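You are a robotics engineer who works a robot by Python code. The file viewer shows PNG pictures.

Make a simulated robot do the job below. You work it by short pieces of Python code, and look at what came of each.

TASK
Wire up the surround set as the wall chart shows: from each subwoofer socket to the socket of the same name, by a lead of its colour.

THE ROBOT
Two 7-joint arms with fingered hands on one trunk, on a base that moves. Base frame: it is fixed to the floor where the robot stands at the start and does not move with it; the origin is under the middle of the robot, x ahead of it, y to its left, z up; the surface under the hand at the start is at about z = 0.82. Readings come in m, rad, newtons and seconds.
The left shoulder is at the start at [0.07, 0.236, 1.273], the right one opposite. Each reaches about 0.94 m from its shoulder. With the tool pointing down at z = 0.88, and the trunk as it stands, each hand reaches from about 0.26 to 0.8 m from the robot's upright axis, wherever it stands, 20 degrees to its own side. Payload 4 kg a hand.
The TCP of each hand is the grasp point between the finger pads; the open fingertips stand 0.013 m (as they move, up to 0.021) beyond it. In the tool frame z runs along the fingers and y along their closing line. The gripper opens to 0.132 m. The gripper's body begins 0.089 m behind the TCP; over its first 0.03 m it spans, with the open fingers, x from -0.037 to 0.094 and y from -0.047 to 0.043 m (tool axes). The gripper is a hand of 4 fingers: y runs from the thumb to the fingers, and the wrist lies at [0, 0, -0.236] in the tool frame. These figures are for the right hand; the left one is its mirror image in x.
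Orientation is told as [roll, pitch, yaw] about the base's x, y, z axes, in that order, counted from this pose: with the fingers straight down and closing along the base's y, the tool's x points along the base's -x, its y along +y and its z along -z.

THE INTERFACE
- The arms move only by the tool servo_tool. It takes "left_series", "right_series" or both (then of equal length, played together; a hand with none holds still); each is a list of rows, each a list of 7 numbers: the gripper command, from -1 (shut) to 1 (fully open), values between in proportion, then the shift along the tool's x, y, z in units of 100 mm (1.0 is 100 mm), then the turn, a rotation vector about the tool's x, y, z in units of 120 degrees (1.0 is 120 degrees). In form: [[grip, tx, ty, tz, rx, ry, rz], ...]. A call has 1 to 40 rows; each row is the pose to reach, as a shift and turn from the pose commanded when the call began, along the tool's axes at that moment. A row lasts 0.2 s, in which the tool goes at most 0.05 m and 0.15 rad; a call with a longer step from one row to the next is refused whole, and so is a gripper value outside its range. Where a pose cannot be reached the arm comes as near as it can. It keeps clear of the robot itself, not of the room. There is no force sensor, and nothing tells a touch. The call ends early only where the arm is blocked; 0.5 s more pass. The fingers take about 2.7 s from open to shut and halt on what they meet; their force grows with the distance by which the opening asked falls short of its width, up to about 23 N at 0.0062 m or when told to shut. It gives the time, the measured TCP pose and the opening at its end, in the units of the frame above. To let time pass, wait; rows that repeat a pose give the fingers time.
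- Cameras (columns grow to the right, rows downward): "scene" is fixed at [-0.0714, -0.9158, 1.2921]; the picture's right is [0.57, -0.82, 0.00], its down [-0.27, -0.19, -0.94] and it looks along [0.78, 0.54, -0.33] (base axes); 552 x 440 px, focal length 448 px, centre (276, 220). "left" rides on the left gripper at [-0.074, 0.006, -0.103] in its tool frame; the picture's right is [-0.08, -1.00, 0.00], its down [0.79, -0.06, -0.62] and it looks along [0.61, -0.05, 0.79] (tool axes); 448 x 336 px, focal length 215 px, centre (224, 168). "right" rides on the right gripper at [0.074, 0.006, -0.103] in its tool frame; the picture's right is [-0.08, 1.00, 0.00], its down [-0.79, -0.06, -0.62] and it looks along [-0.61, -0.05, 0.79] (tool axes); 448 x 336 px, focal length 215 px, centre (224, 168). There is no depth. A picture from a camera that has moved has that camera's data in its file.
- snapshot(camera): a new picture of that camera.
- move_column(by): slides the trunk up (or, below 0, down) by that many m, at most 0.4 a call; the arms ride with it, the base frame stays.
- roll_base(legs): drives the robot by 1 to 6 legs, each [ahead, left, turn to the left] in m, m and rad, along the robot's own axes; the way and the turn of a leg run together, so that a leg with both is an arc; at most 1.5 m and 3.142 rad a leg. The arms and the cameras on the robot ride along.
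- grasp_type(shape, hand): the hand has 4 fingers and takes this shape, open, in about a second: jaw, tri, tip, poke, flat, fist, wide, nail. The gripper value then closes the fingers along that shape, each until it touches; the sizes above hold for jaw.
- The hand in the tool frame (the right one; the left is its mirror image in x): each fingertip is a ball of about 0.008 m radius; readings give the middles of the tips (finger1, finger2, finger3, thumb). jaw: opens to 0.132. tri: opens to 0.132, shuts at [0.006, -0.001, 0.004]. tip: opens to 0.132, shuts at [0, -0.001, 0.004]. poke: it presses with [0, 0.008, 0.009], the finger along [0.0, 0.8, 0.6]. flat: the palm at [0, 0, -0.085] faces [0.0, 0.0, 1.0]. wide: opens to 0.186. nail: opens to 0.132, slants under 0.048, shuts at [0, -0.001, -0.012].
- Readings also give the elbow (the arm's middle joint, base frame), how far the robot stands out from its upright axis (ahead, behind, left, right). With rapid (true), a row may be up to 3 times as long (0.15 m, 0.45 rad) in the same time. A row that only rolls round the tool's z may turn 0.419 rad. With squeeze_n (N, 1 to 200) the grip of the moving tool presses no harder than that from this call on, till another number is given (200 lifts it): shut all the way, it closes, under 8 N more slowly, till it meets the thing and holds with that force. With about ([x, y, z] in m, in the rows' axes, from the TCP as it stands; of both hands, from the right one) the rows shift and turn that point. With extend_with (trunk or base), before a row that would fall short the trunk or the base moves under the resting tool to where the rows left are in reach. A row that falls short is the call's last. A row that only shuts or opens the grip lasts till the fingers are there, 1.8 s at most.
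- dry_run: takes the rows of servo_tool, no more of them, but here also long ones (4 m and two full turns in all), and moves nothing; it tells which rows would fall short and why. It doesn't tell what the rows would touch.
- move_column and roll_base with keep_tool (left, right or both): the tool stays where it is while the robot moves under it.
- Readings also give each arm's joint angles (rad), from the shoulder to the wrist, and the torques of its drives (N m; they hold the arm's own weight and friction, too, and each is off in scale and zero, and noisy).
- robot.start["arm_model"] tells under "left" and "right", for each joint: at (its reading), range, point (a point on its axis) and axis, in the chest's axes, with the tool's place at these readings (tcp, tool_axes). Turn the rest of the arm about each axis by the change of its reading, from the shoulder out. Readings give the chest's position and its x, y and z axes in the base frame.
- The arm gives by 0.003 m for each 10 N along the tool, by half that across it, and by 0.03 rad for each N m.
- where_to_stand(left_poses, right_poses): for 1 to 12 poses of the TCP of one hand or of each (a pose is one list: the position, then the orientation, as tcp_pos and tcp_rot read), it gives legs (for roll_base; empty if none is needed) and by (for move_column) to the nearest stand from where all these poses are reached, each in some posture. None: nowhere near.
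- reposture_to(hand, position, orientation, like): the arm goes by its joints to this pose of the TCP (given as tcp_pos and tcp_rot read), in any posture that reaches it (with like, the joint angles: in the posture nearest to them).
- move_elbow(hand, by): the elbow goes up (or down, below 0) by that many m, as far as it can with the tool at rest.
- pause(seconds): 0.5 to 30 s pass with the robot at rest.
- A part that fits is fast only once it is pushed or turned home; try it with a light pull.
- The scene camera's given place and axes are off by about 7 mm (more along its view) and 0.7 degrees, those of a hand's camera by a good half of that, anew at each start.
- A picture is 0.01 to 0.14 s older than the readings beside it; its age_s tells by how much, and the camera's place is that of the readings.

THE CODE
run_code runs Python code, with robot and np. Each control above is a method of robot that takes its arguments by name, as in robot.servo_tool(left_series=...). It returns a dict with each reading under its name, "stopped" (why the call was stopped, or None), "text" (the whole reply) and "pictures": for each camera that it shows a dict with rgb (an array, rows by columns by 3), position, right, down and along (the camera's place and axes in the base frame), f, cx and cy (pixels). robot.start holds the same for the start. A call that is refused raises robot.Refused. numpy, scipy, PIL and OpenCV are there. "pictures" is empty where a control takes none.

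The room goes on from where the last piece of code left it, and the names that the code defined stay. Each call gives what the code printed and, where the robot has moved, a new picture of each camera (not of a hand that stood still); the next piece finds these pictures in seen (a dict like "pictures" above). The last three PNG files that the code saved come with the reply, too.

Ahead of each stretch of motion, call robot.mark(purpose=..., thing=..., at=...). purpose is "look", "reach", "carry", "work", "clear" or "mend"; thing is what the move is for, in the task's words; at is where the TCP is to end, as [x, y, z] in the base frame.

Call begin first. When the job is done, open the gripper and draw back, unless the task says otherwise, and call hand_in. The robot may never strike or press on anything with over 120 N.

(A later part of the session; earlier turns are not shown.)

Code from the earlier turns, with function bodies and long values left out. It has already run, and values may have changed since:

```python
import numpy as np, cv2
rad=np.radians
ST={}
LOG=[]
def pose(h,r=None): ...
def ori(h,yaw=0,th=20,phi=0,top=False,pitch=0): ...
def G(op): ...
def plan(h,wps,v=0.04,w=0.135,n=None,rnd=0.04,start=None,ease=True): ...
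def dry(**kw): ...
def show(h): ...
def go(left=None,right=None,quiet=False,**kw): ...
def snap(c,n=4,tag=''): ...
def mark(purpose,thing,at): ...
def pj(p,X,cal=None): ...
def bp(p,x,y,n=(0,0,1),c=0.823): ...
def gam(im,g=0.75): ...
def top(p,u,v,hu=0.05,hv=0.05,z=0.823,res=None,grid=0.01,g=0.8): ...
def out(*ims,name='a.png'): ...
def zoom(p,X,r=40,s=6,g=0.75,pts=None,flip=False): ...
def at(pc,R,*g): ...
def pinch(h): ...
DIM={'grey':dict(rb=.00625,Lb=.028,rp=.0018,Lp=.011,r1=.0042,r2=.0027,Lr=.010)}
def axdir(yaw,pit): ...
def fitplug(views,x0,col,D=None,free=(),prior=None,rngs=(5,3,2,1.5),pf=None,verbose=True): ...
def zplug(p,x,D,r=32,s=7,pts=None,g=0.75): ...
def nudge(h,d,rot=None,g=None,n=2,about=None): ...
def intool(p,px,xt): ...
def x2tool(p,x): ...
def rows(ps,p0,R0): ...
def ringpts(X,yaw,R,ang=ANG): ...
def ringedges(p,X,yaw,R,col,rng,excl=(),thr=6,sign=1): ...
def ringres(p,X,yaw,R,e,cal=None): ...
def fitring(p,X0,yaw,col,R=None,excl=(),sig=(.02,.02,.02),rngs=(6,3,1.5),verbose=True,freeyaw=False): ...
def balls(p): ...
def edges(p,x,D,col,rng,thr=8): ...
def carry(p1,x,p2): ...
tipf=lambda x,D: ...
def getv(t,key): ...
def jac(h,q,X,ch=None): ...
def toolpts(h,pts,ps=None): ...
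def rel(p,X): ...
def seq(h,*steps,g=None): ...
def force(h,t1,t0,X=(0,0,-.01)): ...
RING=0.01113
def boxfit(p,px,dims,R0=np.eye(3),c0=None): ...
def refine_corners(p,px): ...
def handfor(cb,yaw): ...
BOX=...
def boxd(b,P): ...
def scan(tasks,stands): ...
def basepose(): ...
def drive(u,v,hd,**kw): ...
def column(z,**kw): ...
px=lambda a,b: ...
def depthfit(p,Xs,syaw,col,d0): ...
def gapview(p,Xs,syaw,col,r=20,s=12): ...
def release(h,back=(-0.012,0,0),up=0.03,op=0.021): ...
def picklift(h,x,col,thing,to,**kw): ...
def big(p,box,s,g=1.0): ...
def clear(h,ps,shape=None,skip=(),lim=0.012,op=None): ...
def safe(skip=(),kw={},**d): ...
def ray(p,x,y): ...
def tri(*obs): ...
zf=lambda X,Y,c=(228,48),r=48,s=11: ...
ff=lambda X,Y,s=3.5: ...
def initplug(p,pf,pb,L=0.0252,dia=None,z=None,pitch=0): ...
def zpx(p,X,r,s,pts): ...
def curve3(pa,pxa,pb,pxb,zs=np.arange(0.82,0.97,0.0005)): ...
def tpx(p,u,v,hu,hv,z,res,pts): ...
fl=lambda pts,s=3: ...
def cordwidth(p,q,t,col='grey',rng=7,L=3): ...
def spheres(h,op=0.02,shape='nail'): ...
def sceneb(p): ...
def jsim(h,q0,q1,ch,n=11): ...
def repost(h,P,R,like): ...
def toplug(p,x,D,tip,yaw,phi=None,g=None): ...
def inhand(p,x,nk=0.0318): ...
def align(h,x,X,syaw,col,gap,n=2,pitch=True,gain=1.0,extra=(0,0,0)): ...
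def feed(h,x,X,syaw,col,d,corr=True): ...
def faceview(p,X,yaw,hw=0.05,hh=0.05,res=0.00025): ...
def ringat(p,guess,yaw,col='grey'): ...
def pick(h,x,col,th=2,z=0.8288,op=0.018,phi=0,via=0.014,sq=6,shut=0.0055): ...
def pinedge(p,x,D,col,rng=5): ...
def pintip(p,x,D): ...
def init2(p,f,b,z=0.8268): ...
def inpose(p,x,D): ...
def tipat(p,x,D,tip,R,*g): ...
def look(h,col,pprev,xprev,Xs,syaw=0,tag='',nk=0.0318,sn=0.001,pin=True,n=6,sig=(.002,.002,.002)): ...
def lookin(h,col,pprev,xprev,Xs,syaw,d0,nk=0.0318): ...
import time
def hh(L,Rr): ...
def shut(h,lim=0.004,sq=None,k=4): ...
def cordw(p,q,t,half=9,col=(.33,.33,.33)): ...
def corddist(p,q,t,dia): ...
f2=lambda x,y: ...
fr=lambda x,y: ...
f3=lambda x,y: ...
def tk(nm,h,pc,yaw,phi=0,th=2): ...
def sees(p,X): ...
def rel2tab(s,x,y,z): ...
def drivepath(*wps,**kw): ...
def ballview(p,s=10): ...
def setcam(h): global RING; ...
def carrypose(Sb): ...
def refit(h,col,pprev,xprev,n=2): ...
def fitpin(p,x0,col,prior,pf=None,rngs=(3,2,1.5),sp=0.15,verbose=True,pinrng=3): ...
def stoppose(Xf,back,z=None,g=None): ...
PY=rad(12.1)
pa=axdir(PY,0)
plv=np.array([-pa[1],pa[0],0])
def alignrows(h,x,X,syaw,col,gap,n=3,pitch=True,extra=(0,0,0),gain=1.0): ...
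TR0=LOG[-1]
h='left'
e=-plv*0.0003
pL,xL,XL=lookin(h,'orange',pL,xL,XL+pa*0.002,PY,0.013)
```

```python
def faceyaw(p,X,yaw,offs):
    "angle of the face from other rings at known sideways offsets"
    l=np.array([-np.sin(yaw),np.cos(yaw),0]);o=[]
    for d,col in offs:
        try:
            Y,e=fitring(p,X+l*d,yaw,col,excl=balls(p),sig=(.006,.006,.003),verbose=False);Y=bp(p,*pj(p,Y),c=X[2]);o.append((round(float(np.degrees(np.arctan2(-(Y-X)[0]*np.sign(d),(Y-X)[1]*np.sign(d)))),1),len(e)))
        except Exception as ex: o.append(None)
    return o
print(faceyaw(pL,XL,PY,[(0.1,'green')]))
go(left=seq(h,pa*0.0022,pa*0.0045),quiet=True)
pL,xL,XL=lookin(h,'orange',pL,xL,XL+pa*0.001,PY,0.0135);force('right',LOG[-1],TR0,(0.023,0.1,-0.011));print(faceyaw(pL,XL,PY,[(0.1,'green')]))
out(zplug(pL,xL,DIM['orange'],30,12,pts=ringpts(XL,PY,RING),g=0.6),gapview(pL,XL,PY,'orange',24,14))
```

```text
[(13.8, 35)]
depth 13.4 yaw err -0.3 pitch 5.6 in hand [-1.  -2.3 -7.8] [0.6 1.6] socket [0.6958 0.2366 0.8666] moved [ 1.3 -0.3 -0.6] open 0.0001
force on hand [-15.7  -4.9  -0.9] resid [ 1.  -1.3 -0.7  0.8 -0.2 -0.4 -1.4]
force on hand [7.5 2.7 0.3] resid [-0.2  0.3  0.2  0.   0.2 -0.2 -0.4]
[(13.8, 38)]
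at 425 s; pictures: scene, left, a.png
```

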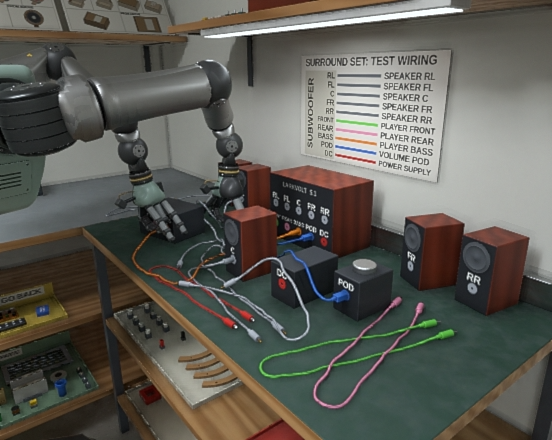

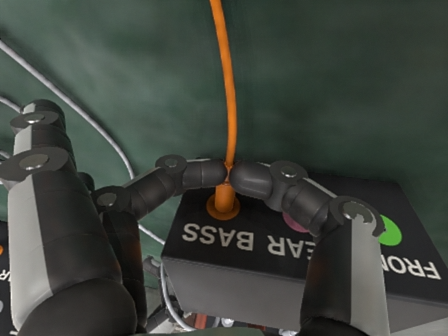

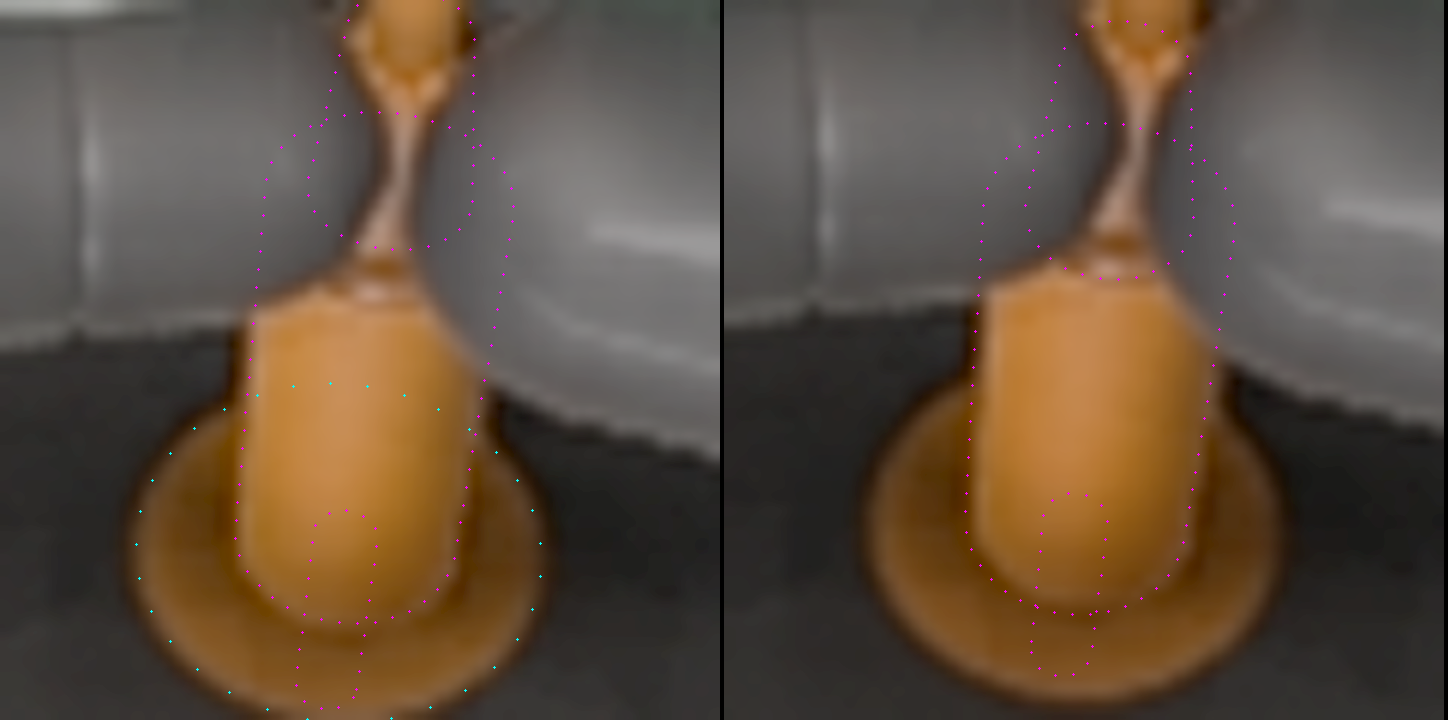

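```python
PY=rad(13.8);pa=axdir(PY,0);plv=np.array([-pa[1],pa[0],0])
go(left=seq(h,pa*0.002-plv*0.0004,pa*0.004-plv*0.0008),quiet=True)
pL,xL,XL=lookin(h,'orange',pL,xL,XL+pa*0.001,PY,0.0137);force('right',LOG[-1],TR0,(0.023,0.1,-0.011));print(faceyaw(pL,XL,PY,[(0.1,'green')]))
out(zplug(pL,xL,DIM['orange'],30,12,pts=ringpts(XL,PY,RING),g=0.6),gapview(pL,XL,PY,'orange',24,14))
```

```text
depth 13.4 yaw err -1.3 pitch 5.4 in hand [-0.4 -0.8 -6.9] [-0.2  1.7] socket [0.6985 0.2372 0.8663] moved [ 1.7  0.4 -0.3] open 0.0001
force on hand [-19.1  -5.1  -0.1] resid [ 0.2 -1.4  0.1 -0.5 -0.7  0.1 -1.6]
force on hand [10.7  4.2  0.1] resid [ 0.5 -0.6 -0.3  0.1  0.2 -0.5 -0.7]
[(13.9, 40)]
at 426 s; pictures: scene, a.png
```

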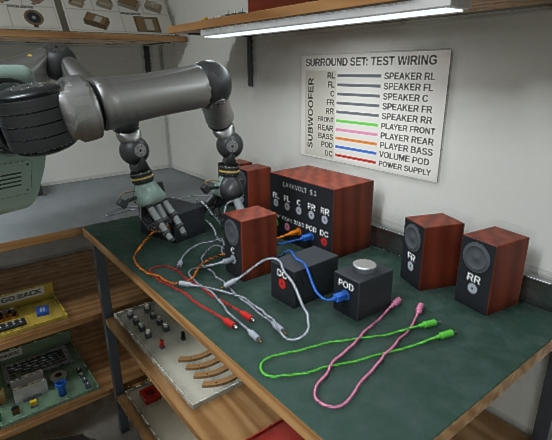

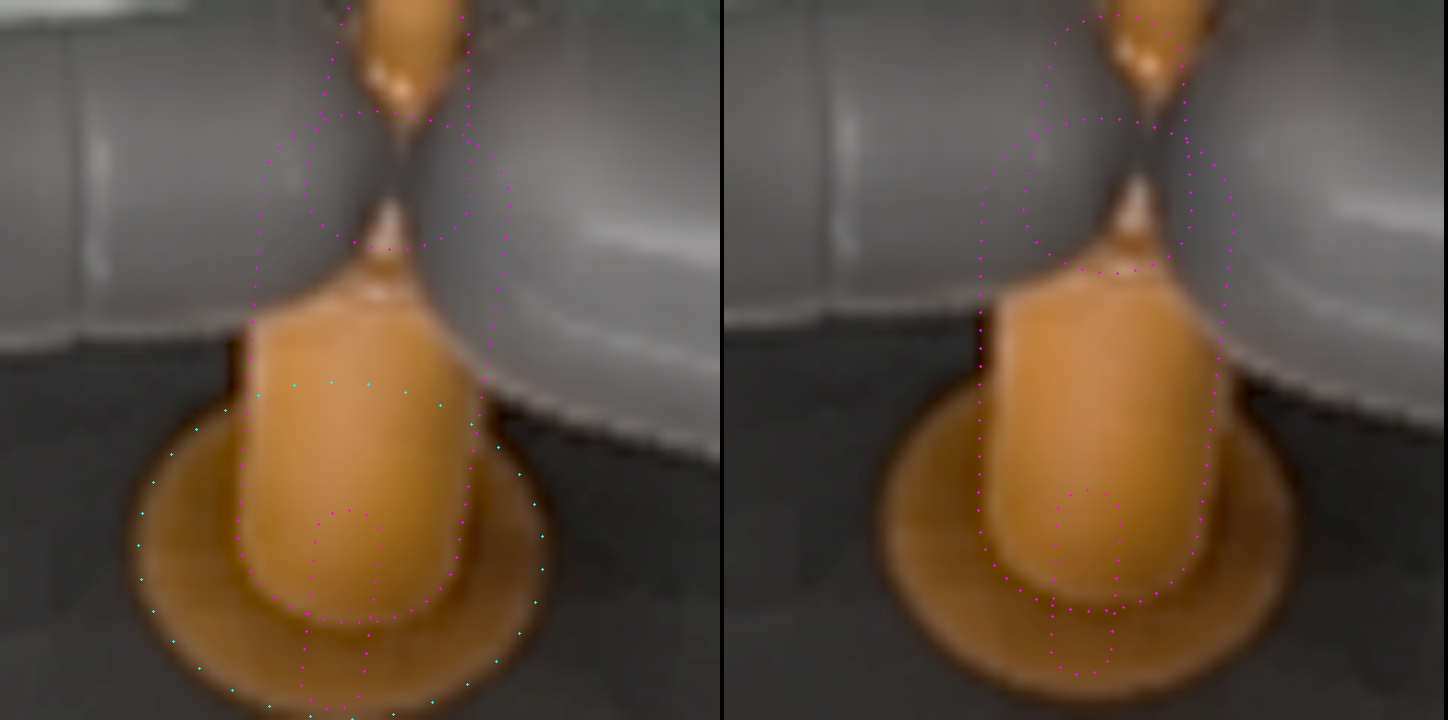

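```python
go(left=seq('left',-pa*0.006,-pa*0.012,-pa*0.016,-pa*0.0175),right=seq('right',-pa*0.000,-pa*0.002,-pa*0.005,-pa*0.006),quiet=True)
pL,xL,XL=lookin(h,'orange',pL,xL,XL-pa*0.007,PY,0.0137);force('right',LOG[-1],TR0,(0.023,0.1,-0.011));print(faceyaw(pL,XL,PY,[(0.1,'green')]));depthfit(pL,XL,PY,'orange',0.0137)
out(gapview(pL,XL,PY,'orange',24,14))
```

```text
depth 13.4 yaw err -0.6 pitch 5.3 in hand [-0.8 -0.6 -7. ] [-0.6  2.3] socket [0.6911 0.2377 0.8667] moved [-0.6  2.2  0.4] open 0.0001
force on hand [ 1.6  1.1 -1.9] resid [ 0.4 -1.9  0.  -0.1 -0.4 -0.2  0.1]
force on hand [7.4 1.3 4.2] resid [ 0.4  0.6  1.2  1.7  0.3 -1.7 -1.2]
[(10.5, 28)]
depth mm 13.0 of 14.0 yaw,pitch [-1.4  1. ]
at 428 s; pictures: scene, right, left, a.png
```

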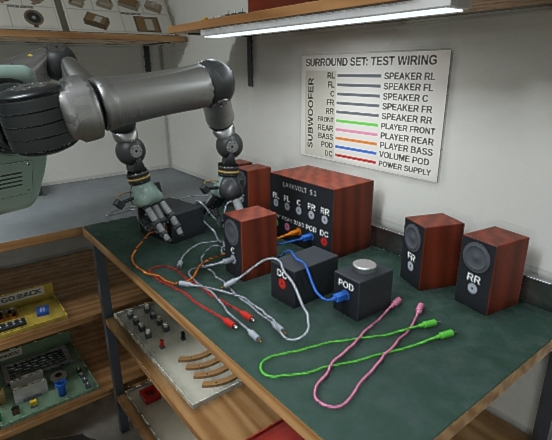

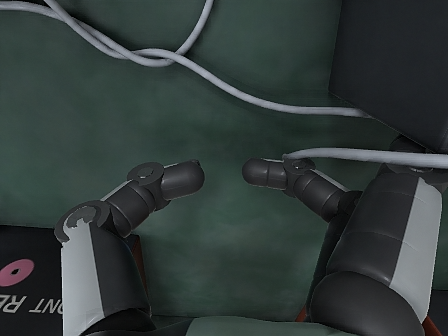

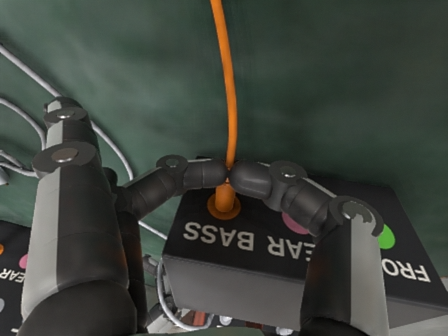

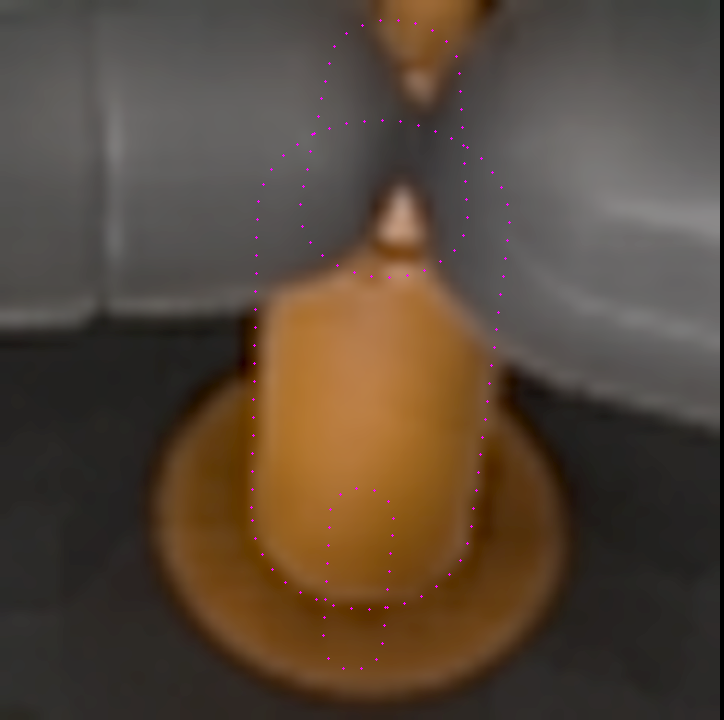

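```python
PY=rad(10.8);pa=axdir(PY,0);plv=np.array([-pa[1],pa[0],0])
go(left=seq('left',-pa*0.0005,-pa*0.0012),right=seq('right',pa*0.005,pa*0.010),quiet=True)
pL,xL,XL=lookin(h,'orange',pL,xL,XL,PY,0.0137);print(faceyaw(pL,XL,PY,[(0.1,'green')]));depthfit(pL,XL,PY,'orange',0.0137)
pr=snap('right',4);sb=sceneb(snap('scene',8))
out(gapview(pL,XL,PY,'orange',24,12),cv2.resize(gam(pr['rgb'])[::-1,::-1],None,fx=1.8,fy=1.8));out(zoom(sb,[0.68,0.15,0.85],r=70,s=6),name='b.png');print(ST['left_fingertips'])
```

```text
depth 13.3 yaw err 1.8 pitch 4.4 in hand [-0.5 -1.8 -8.2] [-0.2  3.3] socket [0.6909 0.238  0.867 ] moved [-0.2  0.3  0.3] open 0.0001
force on hand [ 5.   1.3 -4.1] resid [ 0.3 -0.2 -0.2 -0.2  0.   0.2 -0.2]
[(10.7, 29)]
depth mm 13.1 of 14.0 yaw,pitch [1.5 1.5]
[[-0.0226, 0.0844, 0.0021], [0.0, 0.0059, -0.0104], [0.0231, 0.0772, 0.0034], [-0.0002, -0.0107, -0.013]]
at 429 s; pictures: scene, right, a.png, b.png
```

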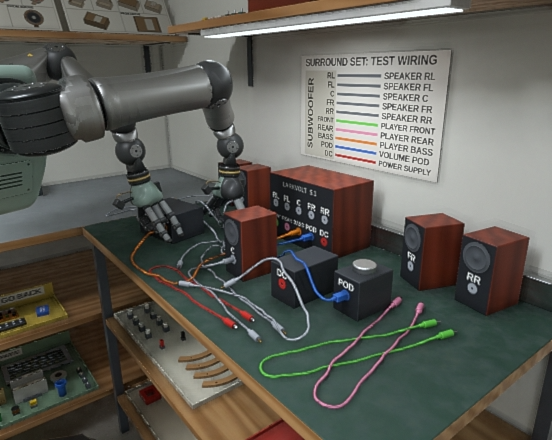

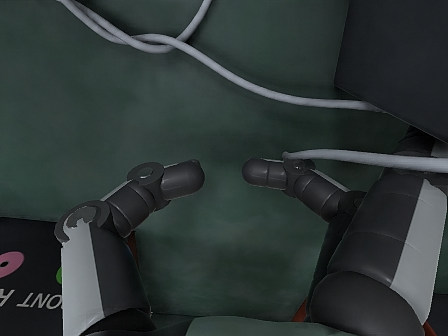

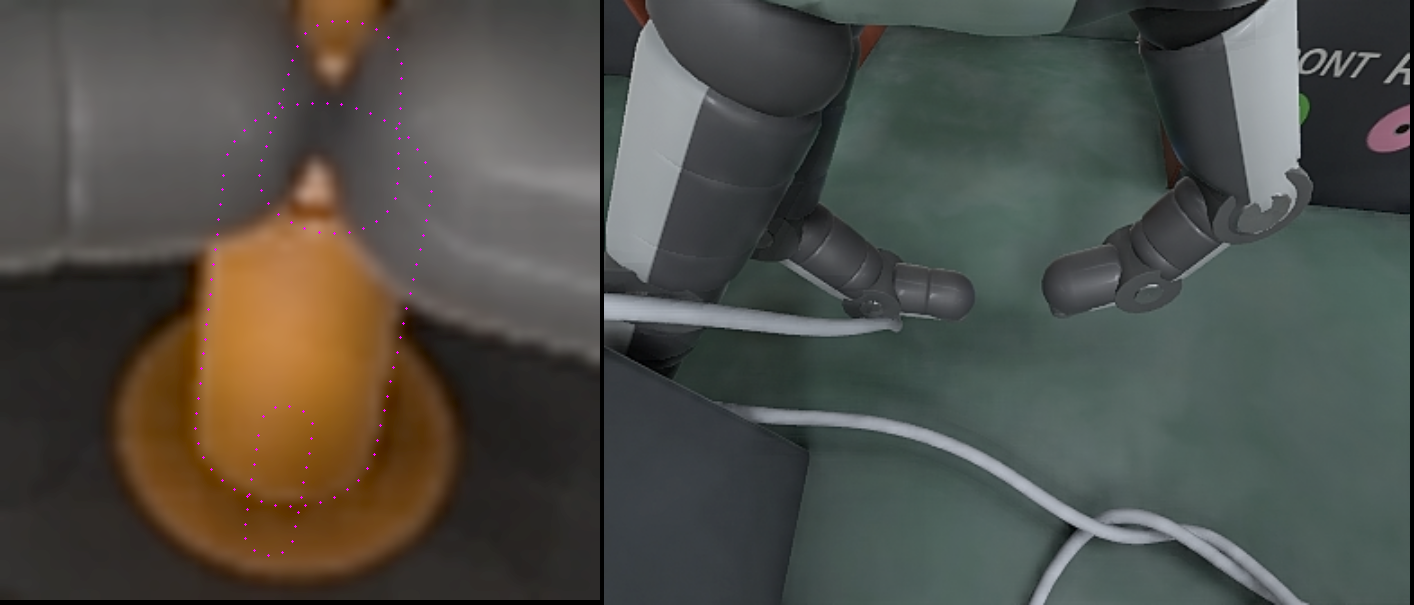

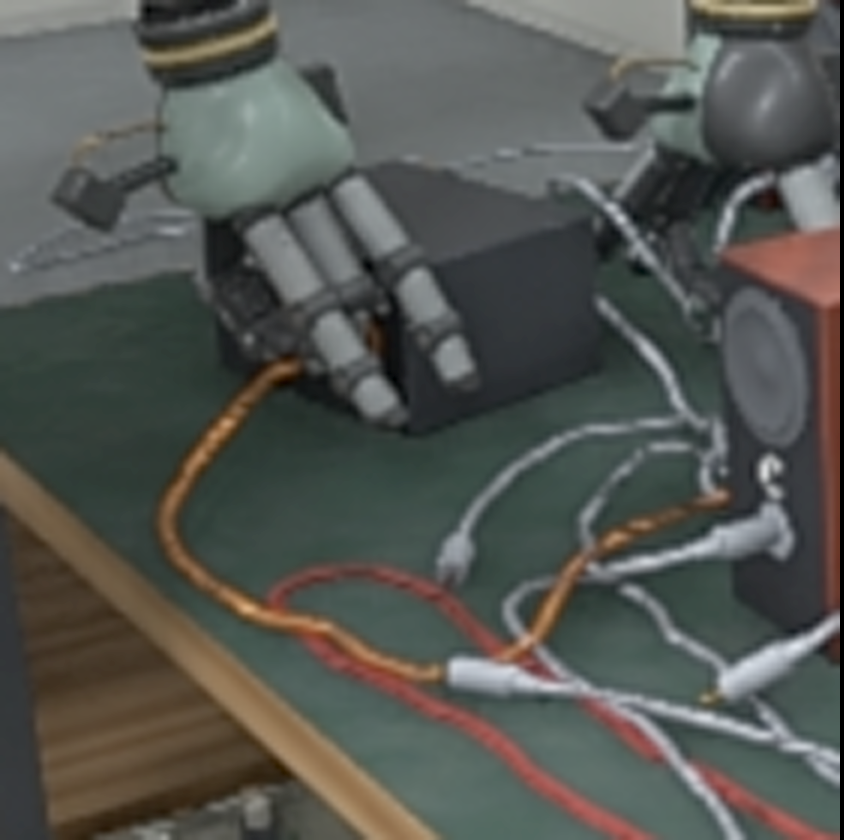

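```python
S0=basepose();XPB=XL.copy();BOX['player']=(0.7415,0.298,0.122,0.156,0.084,10.8)
h='left';P,R=pose(h)
L=[(P,R,G(0.02))]+plan(h,[(P-R[:,2]*0.04-pa*0.008,R,G(0.02)),at((0.665,0.31,0.98),ori(h,11,2,3),G(0.018)),(rel2tab(S0,0.61,0.07,1.02),ori(h,S0[2]-7,2,0),G(0.018))],v=0.03,rnd=0.03)
L=[(p,R_,max(g,G(0.018))) for p,R_,g in L]
h='right';P,R=pose(h)
Rr=[(P,R,G(0.02))]+plan(h,[(P+pa*0.012+[0,0,0.085],R,G(0.02)),at((0.82,0.08,1.025),ori(h,35,0,0),G(0.018)),(rel2tab(S0,0.43,-0.19,1.02),ori(h,S0[2]+80,2,0),G(0.018))],v=0.034,w=0.14,rnd=0.04)
hh(L,Rr);clear('left',L);clear('right',Rr);t=dry(left=L,right=Rr);print(t[:300])
```

```text
hands apart 0.046 at row 6 (spare-spare)
left 13 rows; near: 
right 17 rows; near: player-spare 1mm@0
every row is in reach
left fingertips at the last pose, as now bent (base frame): [[0.829, 0.087, 1.018], [0.859, 0.162, 1.031], [0.875, 0.089, 1.017], [0.861, 0.179, 1.033]]
right fingertips at the last pose, as now bent (base frame): [[0.58, -0.1, 1.03], [0.668, -0.091, 1.03], [0.59, -0.055, 1.03]
at 429 s; pictures: scene
```

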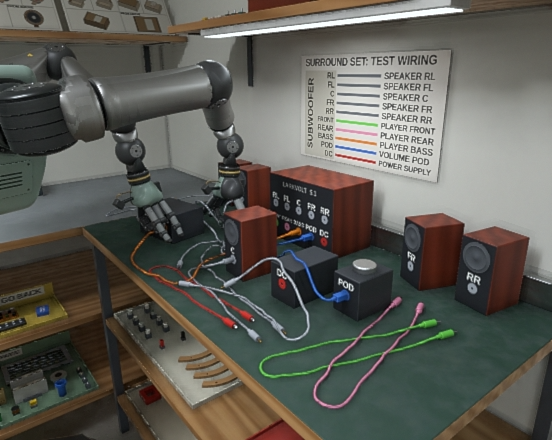

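```python
mark('clear','orange lead',L[-1][0])
go(left=L,right=Rr)
time.sleep(.4);pr=snap('right',6);sb=sceneb(snap('scene',8));pl=snap('left',4)
out(big(pr,(0,0,448,336),2.4,0.8).copy());out(zoom(sb,[0.74,0.1,0.85],r=85,s=6),name='b.png')
```

```text
t 433.0 rows 17 err mm [-2.7 -1.3  0.4] deg [-0.14 -0.21  0.03]
left tcp [0.773  0.4119 1.0204] z [ 0.038  0.004 -0.999] y [ 0.19  -0.982  0.003] open 0.019 q [ 2.19  0.13 -2.25  1.41 -1.06  0.66  1.13] elbow [0.48 0.52 1.4 ]
t 433.0 rows 17 err mm [-1.1  0.1 -1.4] deg [-0.49 -0.59  0.14]
right tcp [0.6834 0.1105 1.0186] z [ 0.005  0.026 -1.   ] y [-0.99  -0.14  -0.009] open 0.0191 q [ 2.33  0.73 -2.08  2.22 -1.24  0.44  0.04] elbow [ 0.62 -0.18  1.39]
at 433 s; pictures: scene, right, left, a.png, b.png
```

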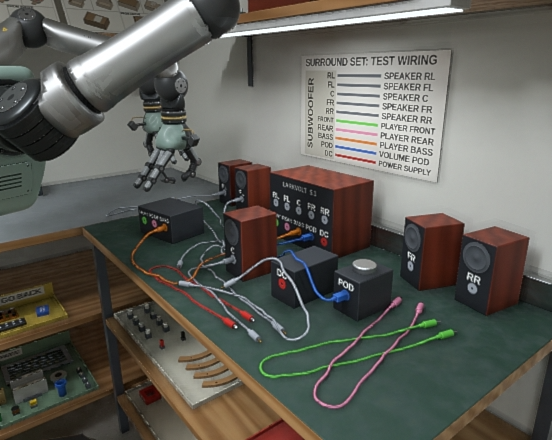

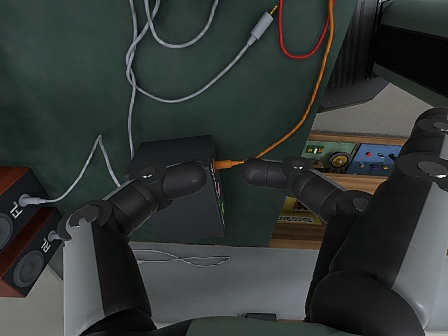

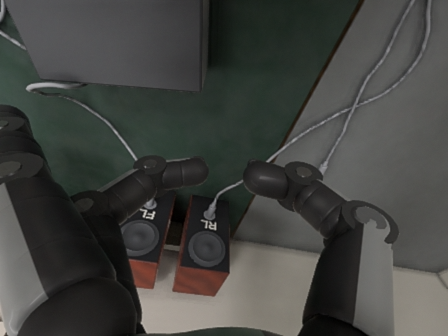

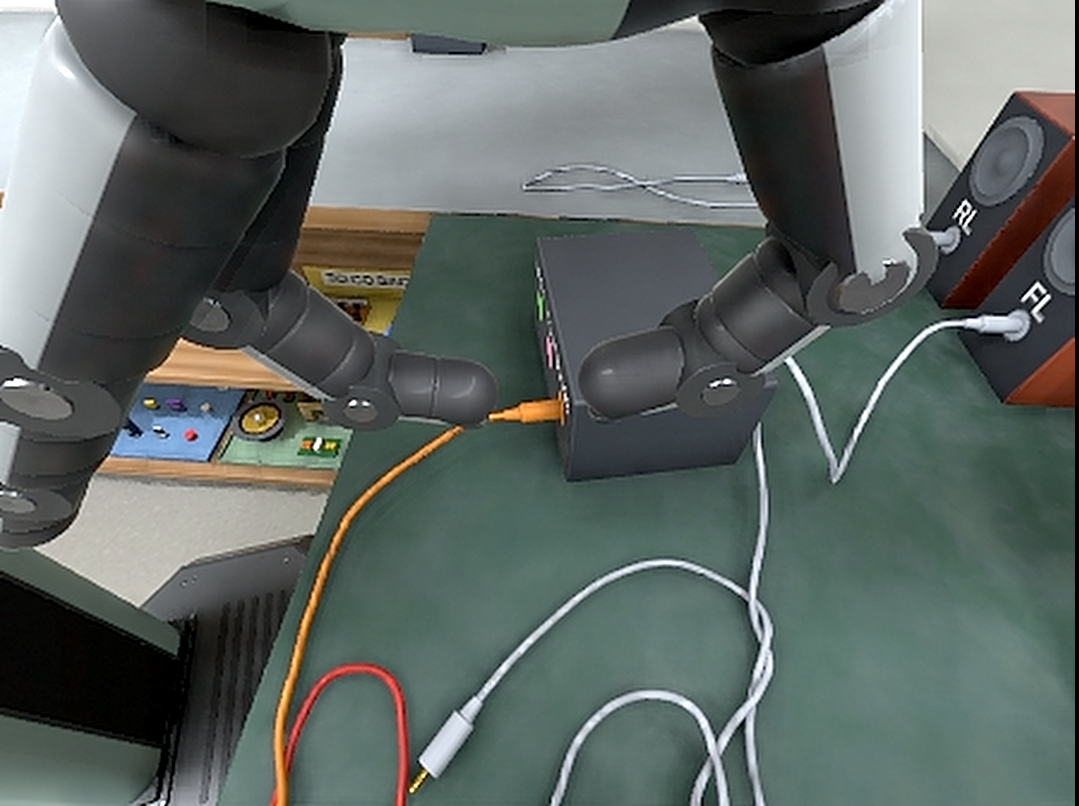

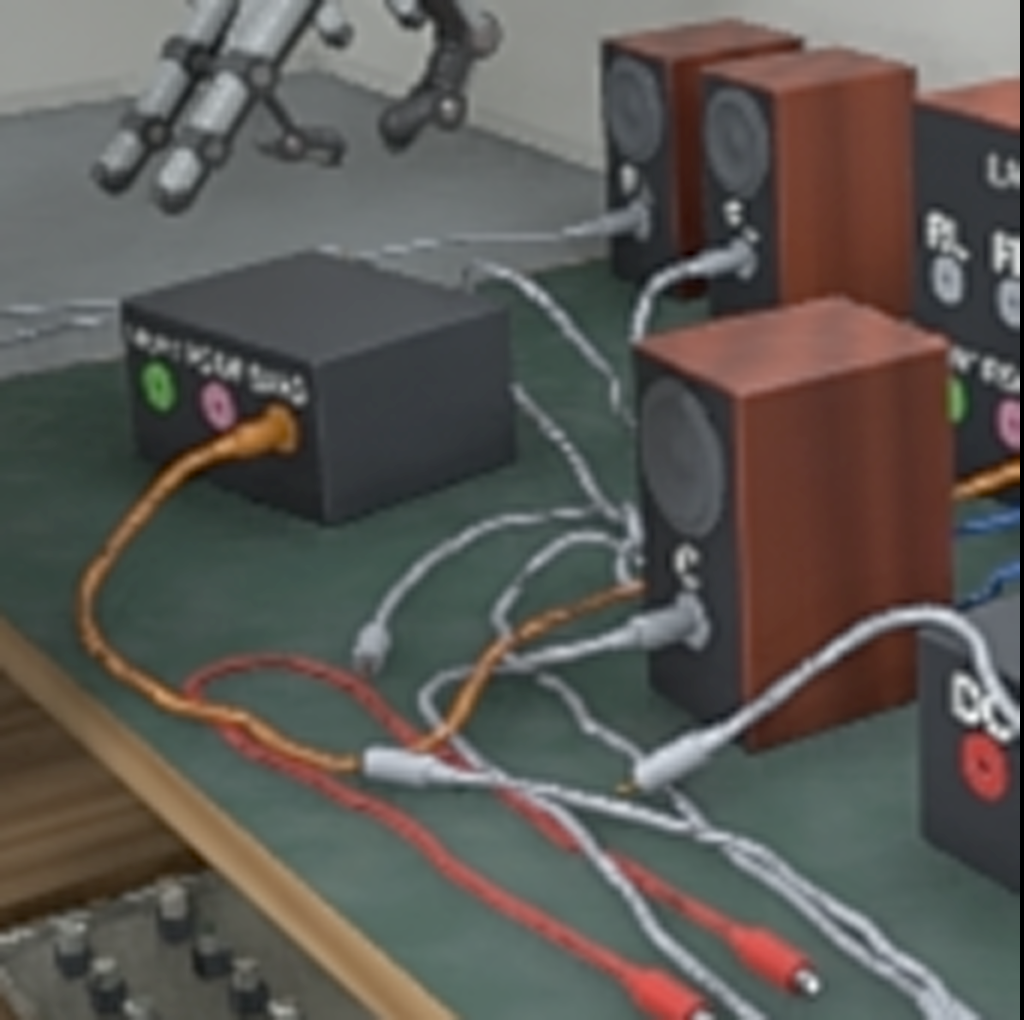

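```python
mark('reach','pink lead, and the green plug that lies on it',rel2tab((0.221,-0.39,-12),0.61,0.07,1.02))
drivepath((0.2,-0.115,3),(0.221,-0.39,-12))
show('left');show('right')
pl=snap('left',12);pr=snap('right',12)
out(big(pl,(0,0,448,336),1.8,0.8).copy(),big(pr,(0,0,448,336),1.8,0.8).copy());out(top(pr,0.70,-0.47,0.18,0.16,z=0.8225,res=0.0004,grid=0.02),name='b.png')
```

```text
base [  0.219  -0.396 -11.648] None t 436.9
left tcp [ 0.8306 -0.4547  1.02  ] z [ 0.034 -0.014 -0.999] y [-0.327 -0.945  0.002] open 0.019 q [ 2.19  0.13 -2.25  1.41 -1.06  0.66  1.13] elbow [ 0.63 -0.22  1.4 ]
right tcp [ 0.6018 -0.6696  1.0191] z [ 0.017  0.028 -0.999] y [-0.928  0.373 -0.005] open 0.0191 q [ 2.33  0.73 -2.08  2.22 -1.23  0.44  0.03] elbow [ 0.4  -0.89  1.39]
at 437 s; pictures: scene, right, left, a.png, b.png
```

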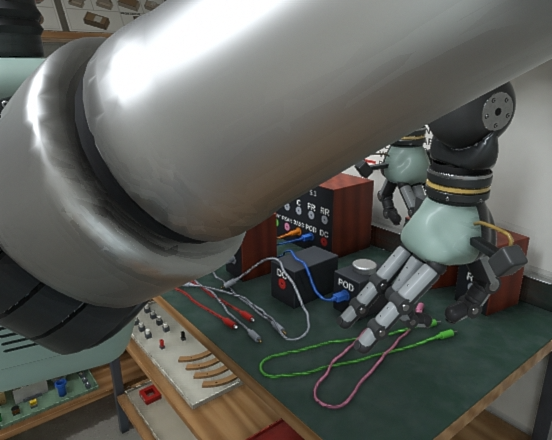

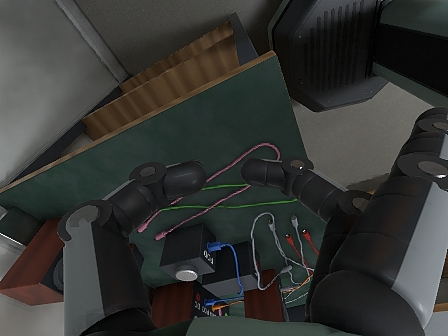

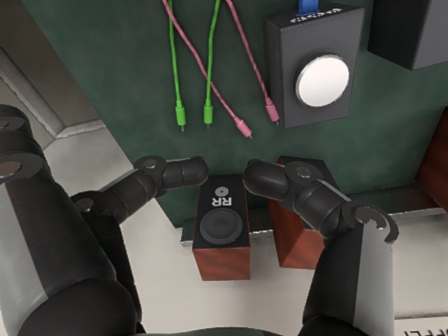

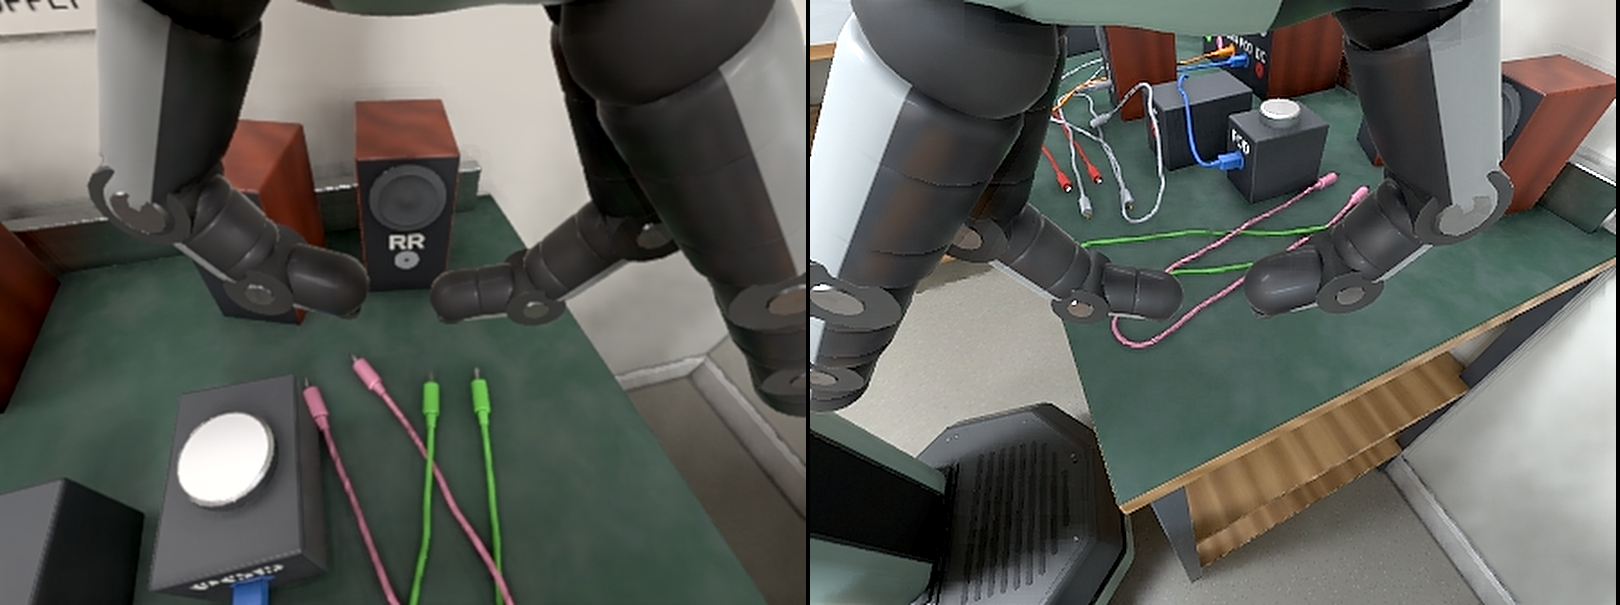

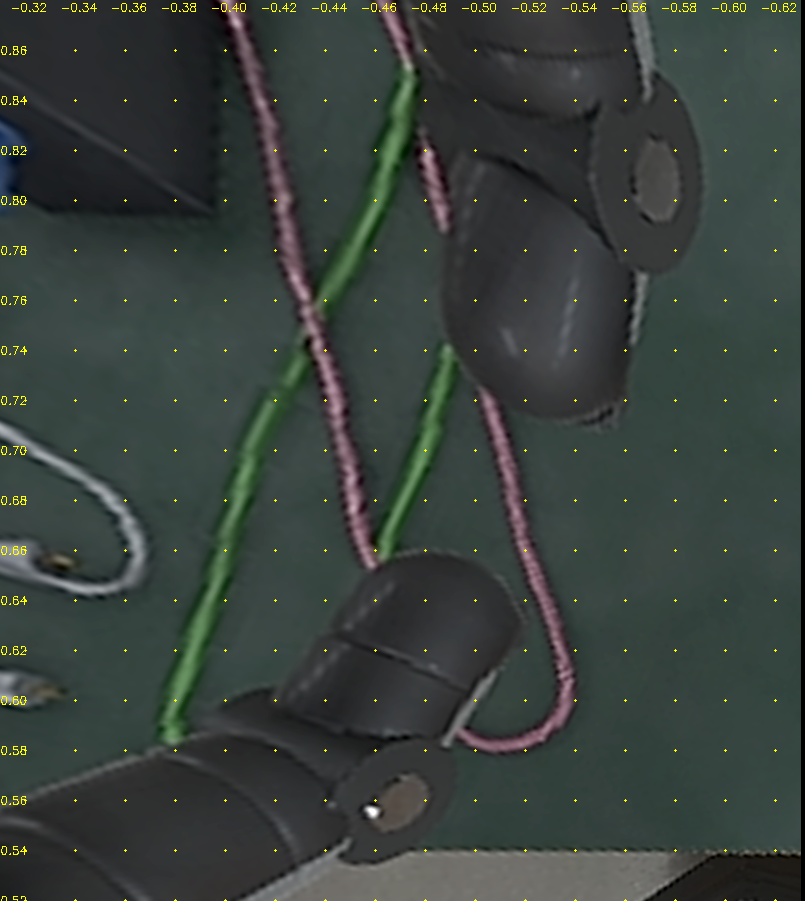

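```python
setcam('left');xg=np.r_[0.899,-0.4971,0.8265,rad(-19),0]
gp=xg[:3]-axdir(xg[3],0)*0.014
L=plan('left',[at(gp+[-0.025,0.005,0.11],ori('left',-19,2,0),G(0.02)),at(gp+[-0.006,0.002,0.042],ori('left',-19,2,0),G(0.02))],v=0.026)
Rr=plan('right',[at((0.585,-0.55,0.92),ori('right',86,2,0),G(0.016)),at((0.582,-0.518,0.866),ori('right',90,2,0),G(0.016))],v=0.03)
hh(L,Rr)
mark('reach','pink lead at its bend; green plug that lies on the pink lead',Rr[-1][0])
safe(left=L,right=Rr)
time.sleep(.4);pl=snap('left',12);pr=snap('right',12)
out(big(pl,(100,0,400,240),3.2,0.8).copy(),big(pr,(140,60,320,240),3.2,0.8).copy())
out(top(pr,0.59,-0.51,0.04,0.05,z=0.8223,res=0.00016,grid=0.01),top(pl,0.87,-0.485,0.04,0.06,z=0.8263,res=0.00016,grid=0.01),name='b.png')
```

```text
hands apart 0.151 at row 6 (cam-thumb)
left 9 rows; near: 
right 10 rows; near: 
t 439.9 rows 10 err mm [ 1.3  2.4 -0.4] deg [-0.17 -0.13 -0.02]
left tcp [ 0.8806 -0.4907  0.8559] z [ 0.035 -0.014 -0.999] y [-0.326 -0.945  0.002] open 0.0194 q [ 1.77 -0.03 -2.24  0.97 -1.06  0.5   0.96] elbow [ 0.67 -0.29  1.26]
t 439.9 rows 10 err mm [-0.1 -0.2 -0.6] deg [-0.11  0.06 -0.23]
right tcp [ 0.5794 -0.5177  0.8532] z [-0.001  0.033 -0.999] y [-1.     0.004  0.001] open 0.0166 q [ 1.92  0.27 -2.09  2.18 -1.    0.04  0.06] elbow [ 0.55 -0.77  1.31]
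at 440 s; pictures: scene, right, left, a.png, b.png
```

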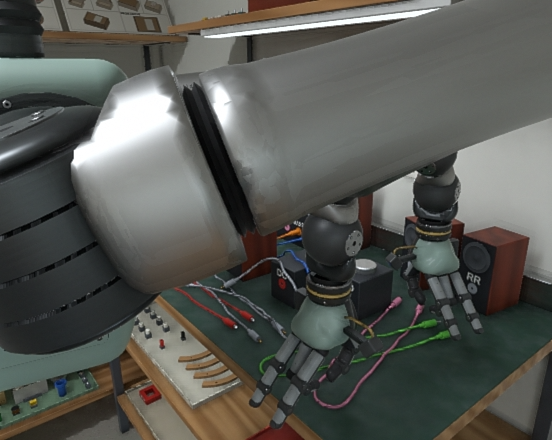

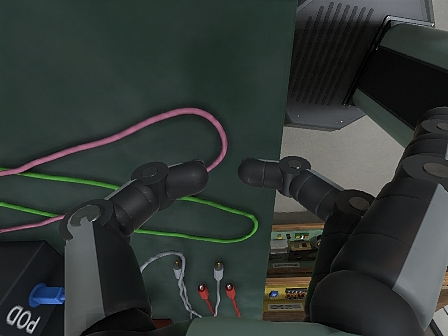

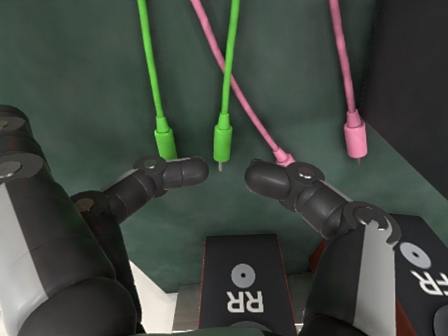

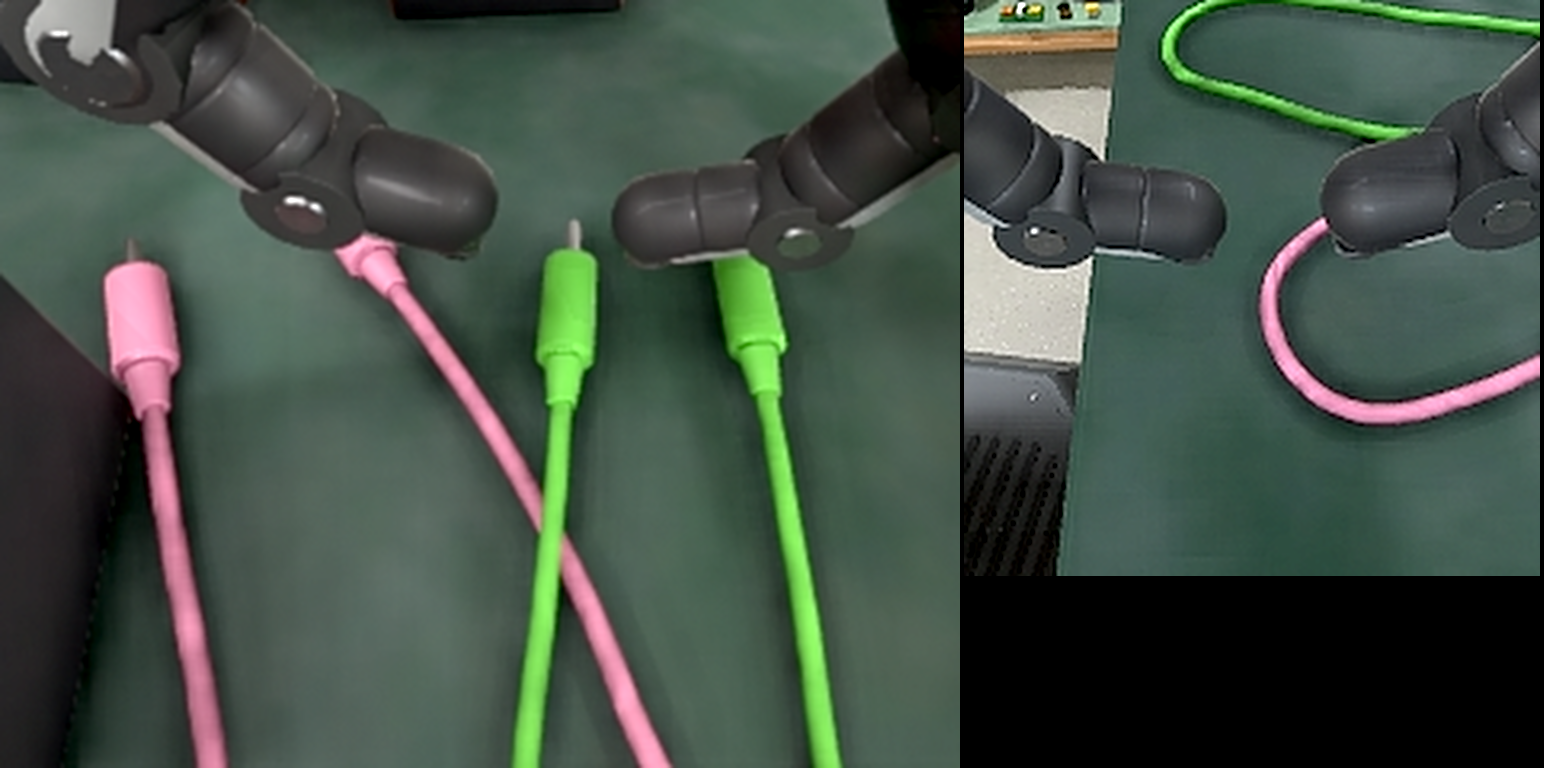

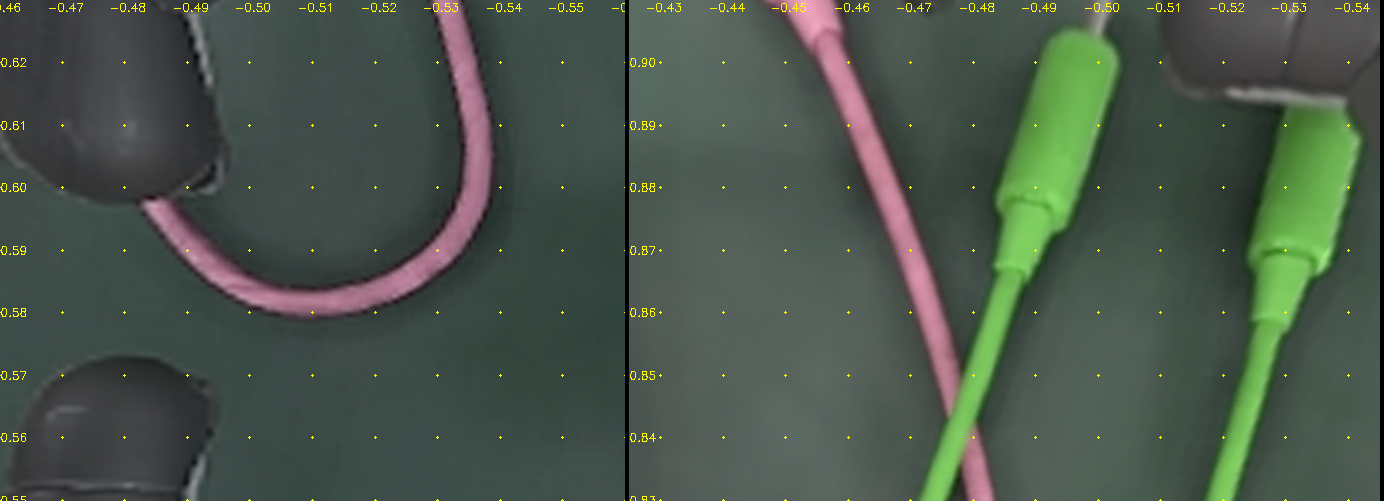

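```python
setcam('left');xg,_=fitplug([pl],xg,'green',prior=[.02,.02,.0005,.3,.002])
gp=xg[:3]-axdir(xg[3],0)*0.015;gp[2]=0.8315;Rg=ori('left',np.degrees(xg[3]),2,0)
L=plan('left',[at(gp+[0,0,0.012],Rg,G(0.02)),at(gp,Rg,G(0.02))],v=0.012,rnd=0.006)
Rp=ori('right',90,2,0);gq=np.array([0.582,-0.510,0.8285])
Rr=plan('right',[at(gq+[0,0,0.012],Rp,G(0.016)),at(gq,Rp,G(0.016))],v=0.012,rnd=0.006)
n=max(len(L),len(Rr));L+=[L[-1]]*(n-len(L));Rr+=[Rr[-1]]*(n-len(Rr))
clear('left',L,lim=.006);clear('right',Rr,lim=.006);t=dry(left=L,right=Rr);print(t[:60])
if t.startswith('every'):
    go(left=L+[L[-1][:2]+(-1.0,)],right=Rr+[Rr[-1][:2]+(-1.0,)],squeeze_n=6,quiet=True)
    pr=shut('right');pl=snap('left',2);print(ST['left_opening'],pinch('left'))
    out(big(pl,(140,60,320,240),3.2,0.8).copy(),big(pr,(140,60,320,240),3.2,0.8).copy())
```

```text
plug front [ 0.9    -0.4972  0.8265] yaw,pitch [-18.1   0. ] sd mm [0.31 0.13 0.42] [0.3 0.1] n [99] mad [0.08] {}
left 5 rows; near: bench-spare 1mm@4, bench-tip 2mm@4
right 5 rows; near: bench-spare -2mm@4, bench-tip -1mm@4
every row is in reach
left fingertips at the last pose, as n
closed 0.0 [ 0.5833 -0.5105  0.8293]
0.0071 [ 0.8854 -0.4937  0.834 ]
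at 444 s; pictures: scene, right, left, a.png
```

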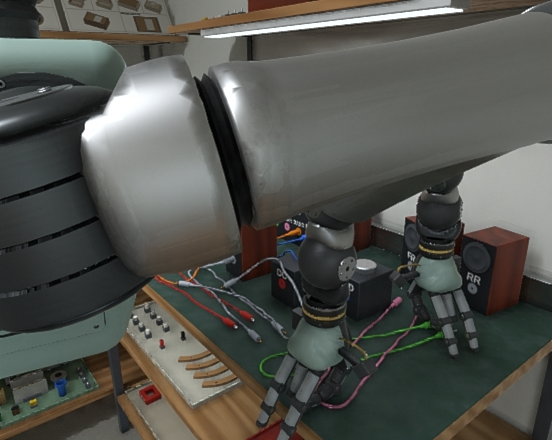

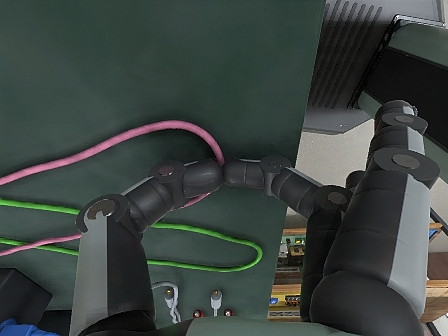

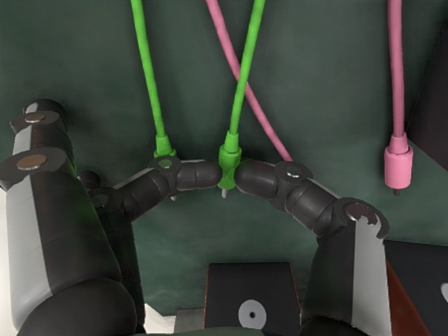

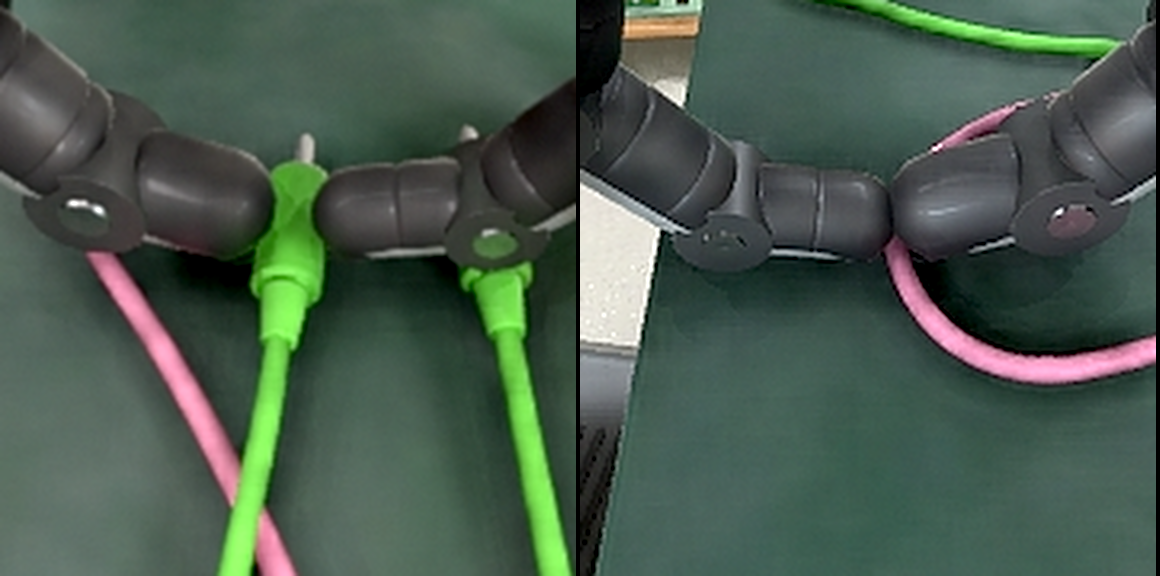

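```python
PL0=pose('left')
L=nudge('left',(-0.003,0.002,0.04),n=4)
Rr=[pose('right')+(-1.0,)]+plan('right',[at((0.572,-0.513,0.86),Rp),at((0.548,-0.52,0.885),ori('right',90,2,-5))],v=0.014,rnd=0.02)
mark('work','pink lead, drawn out from the pod and from under the green cord',Rr[-1][0])
go(left=L,right=Rr,squeeze_n=8,quiet=True)
time.sleep(.3);pl=snap('left',4);pr=snap('right',4)
out(big(pl,(100,0,448,240),3,0.8).copy(),big(pr,(0,60,320,300),2,0.8).copy());print(ST['left_opening'],ST['right_joint angles'])
```

```text
0.005 [1.908, 0.293, -2.061, 2.236, -1.03, 0.103, 0.098]
at 446 s; pictures: scene, right, left, a.png
```

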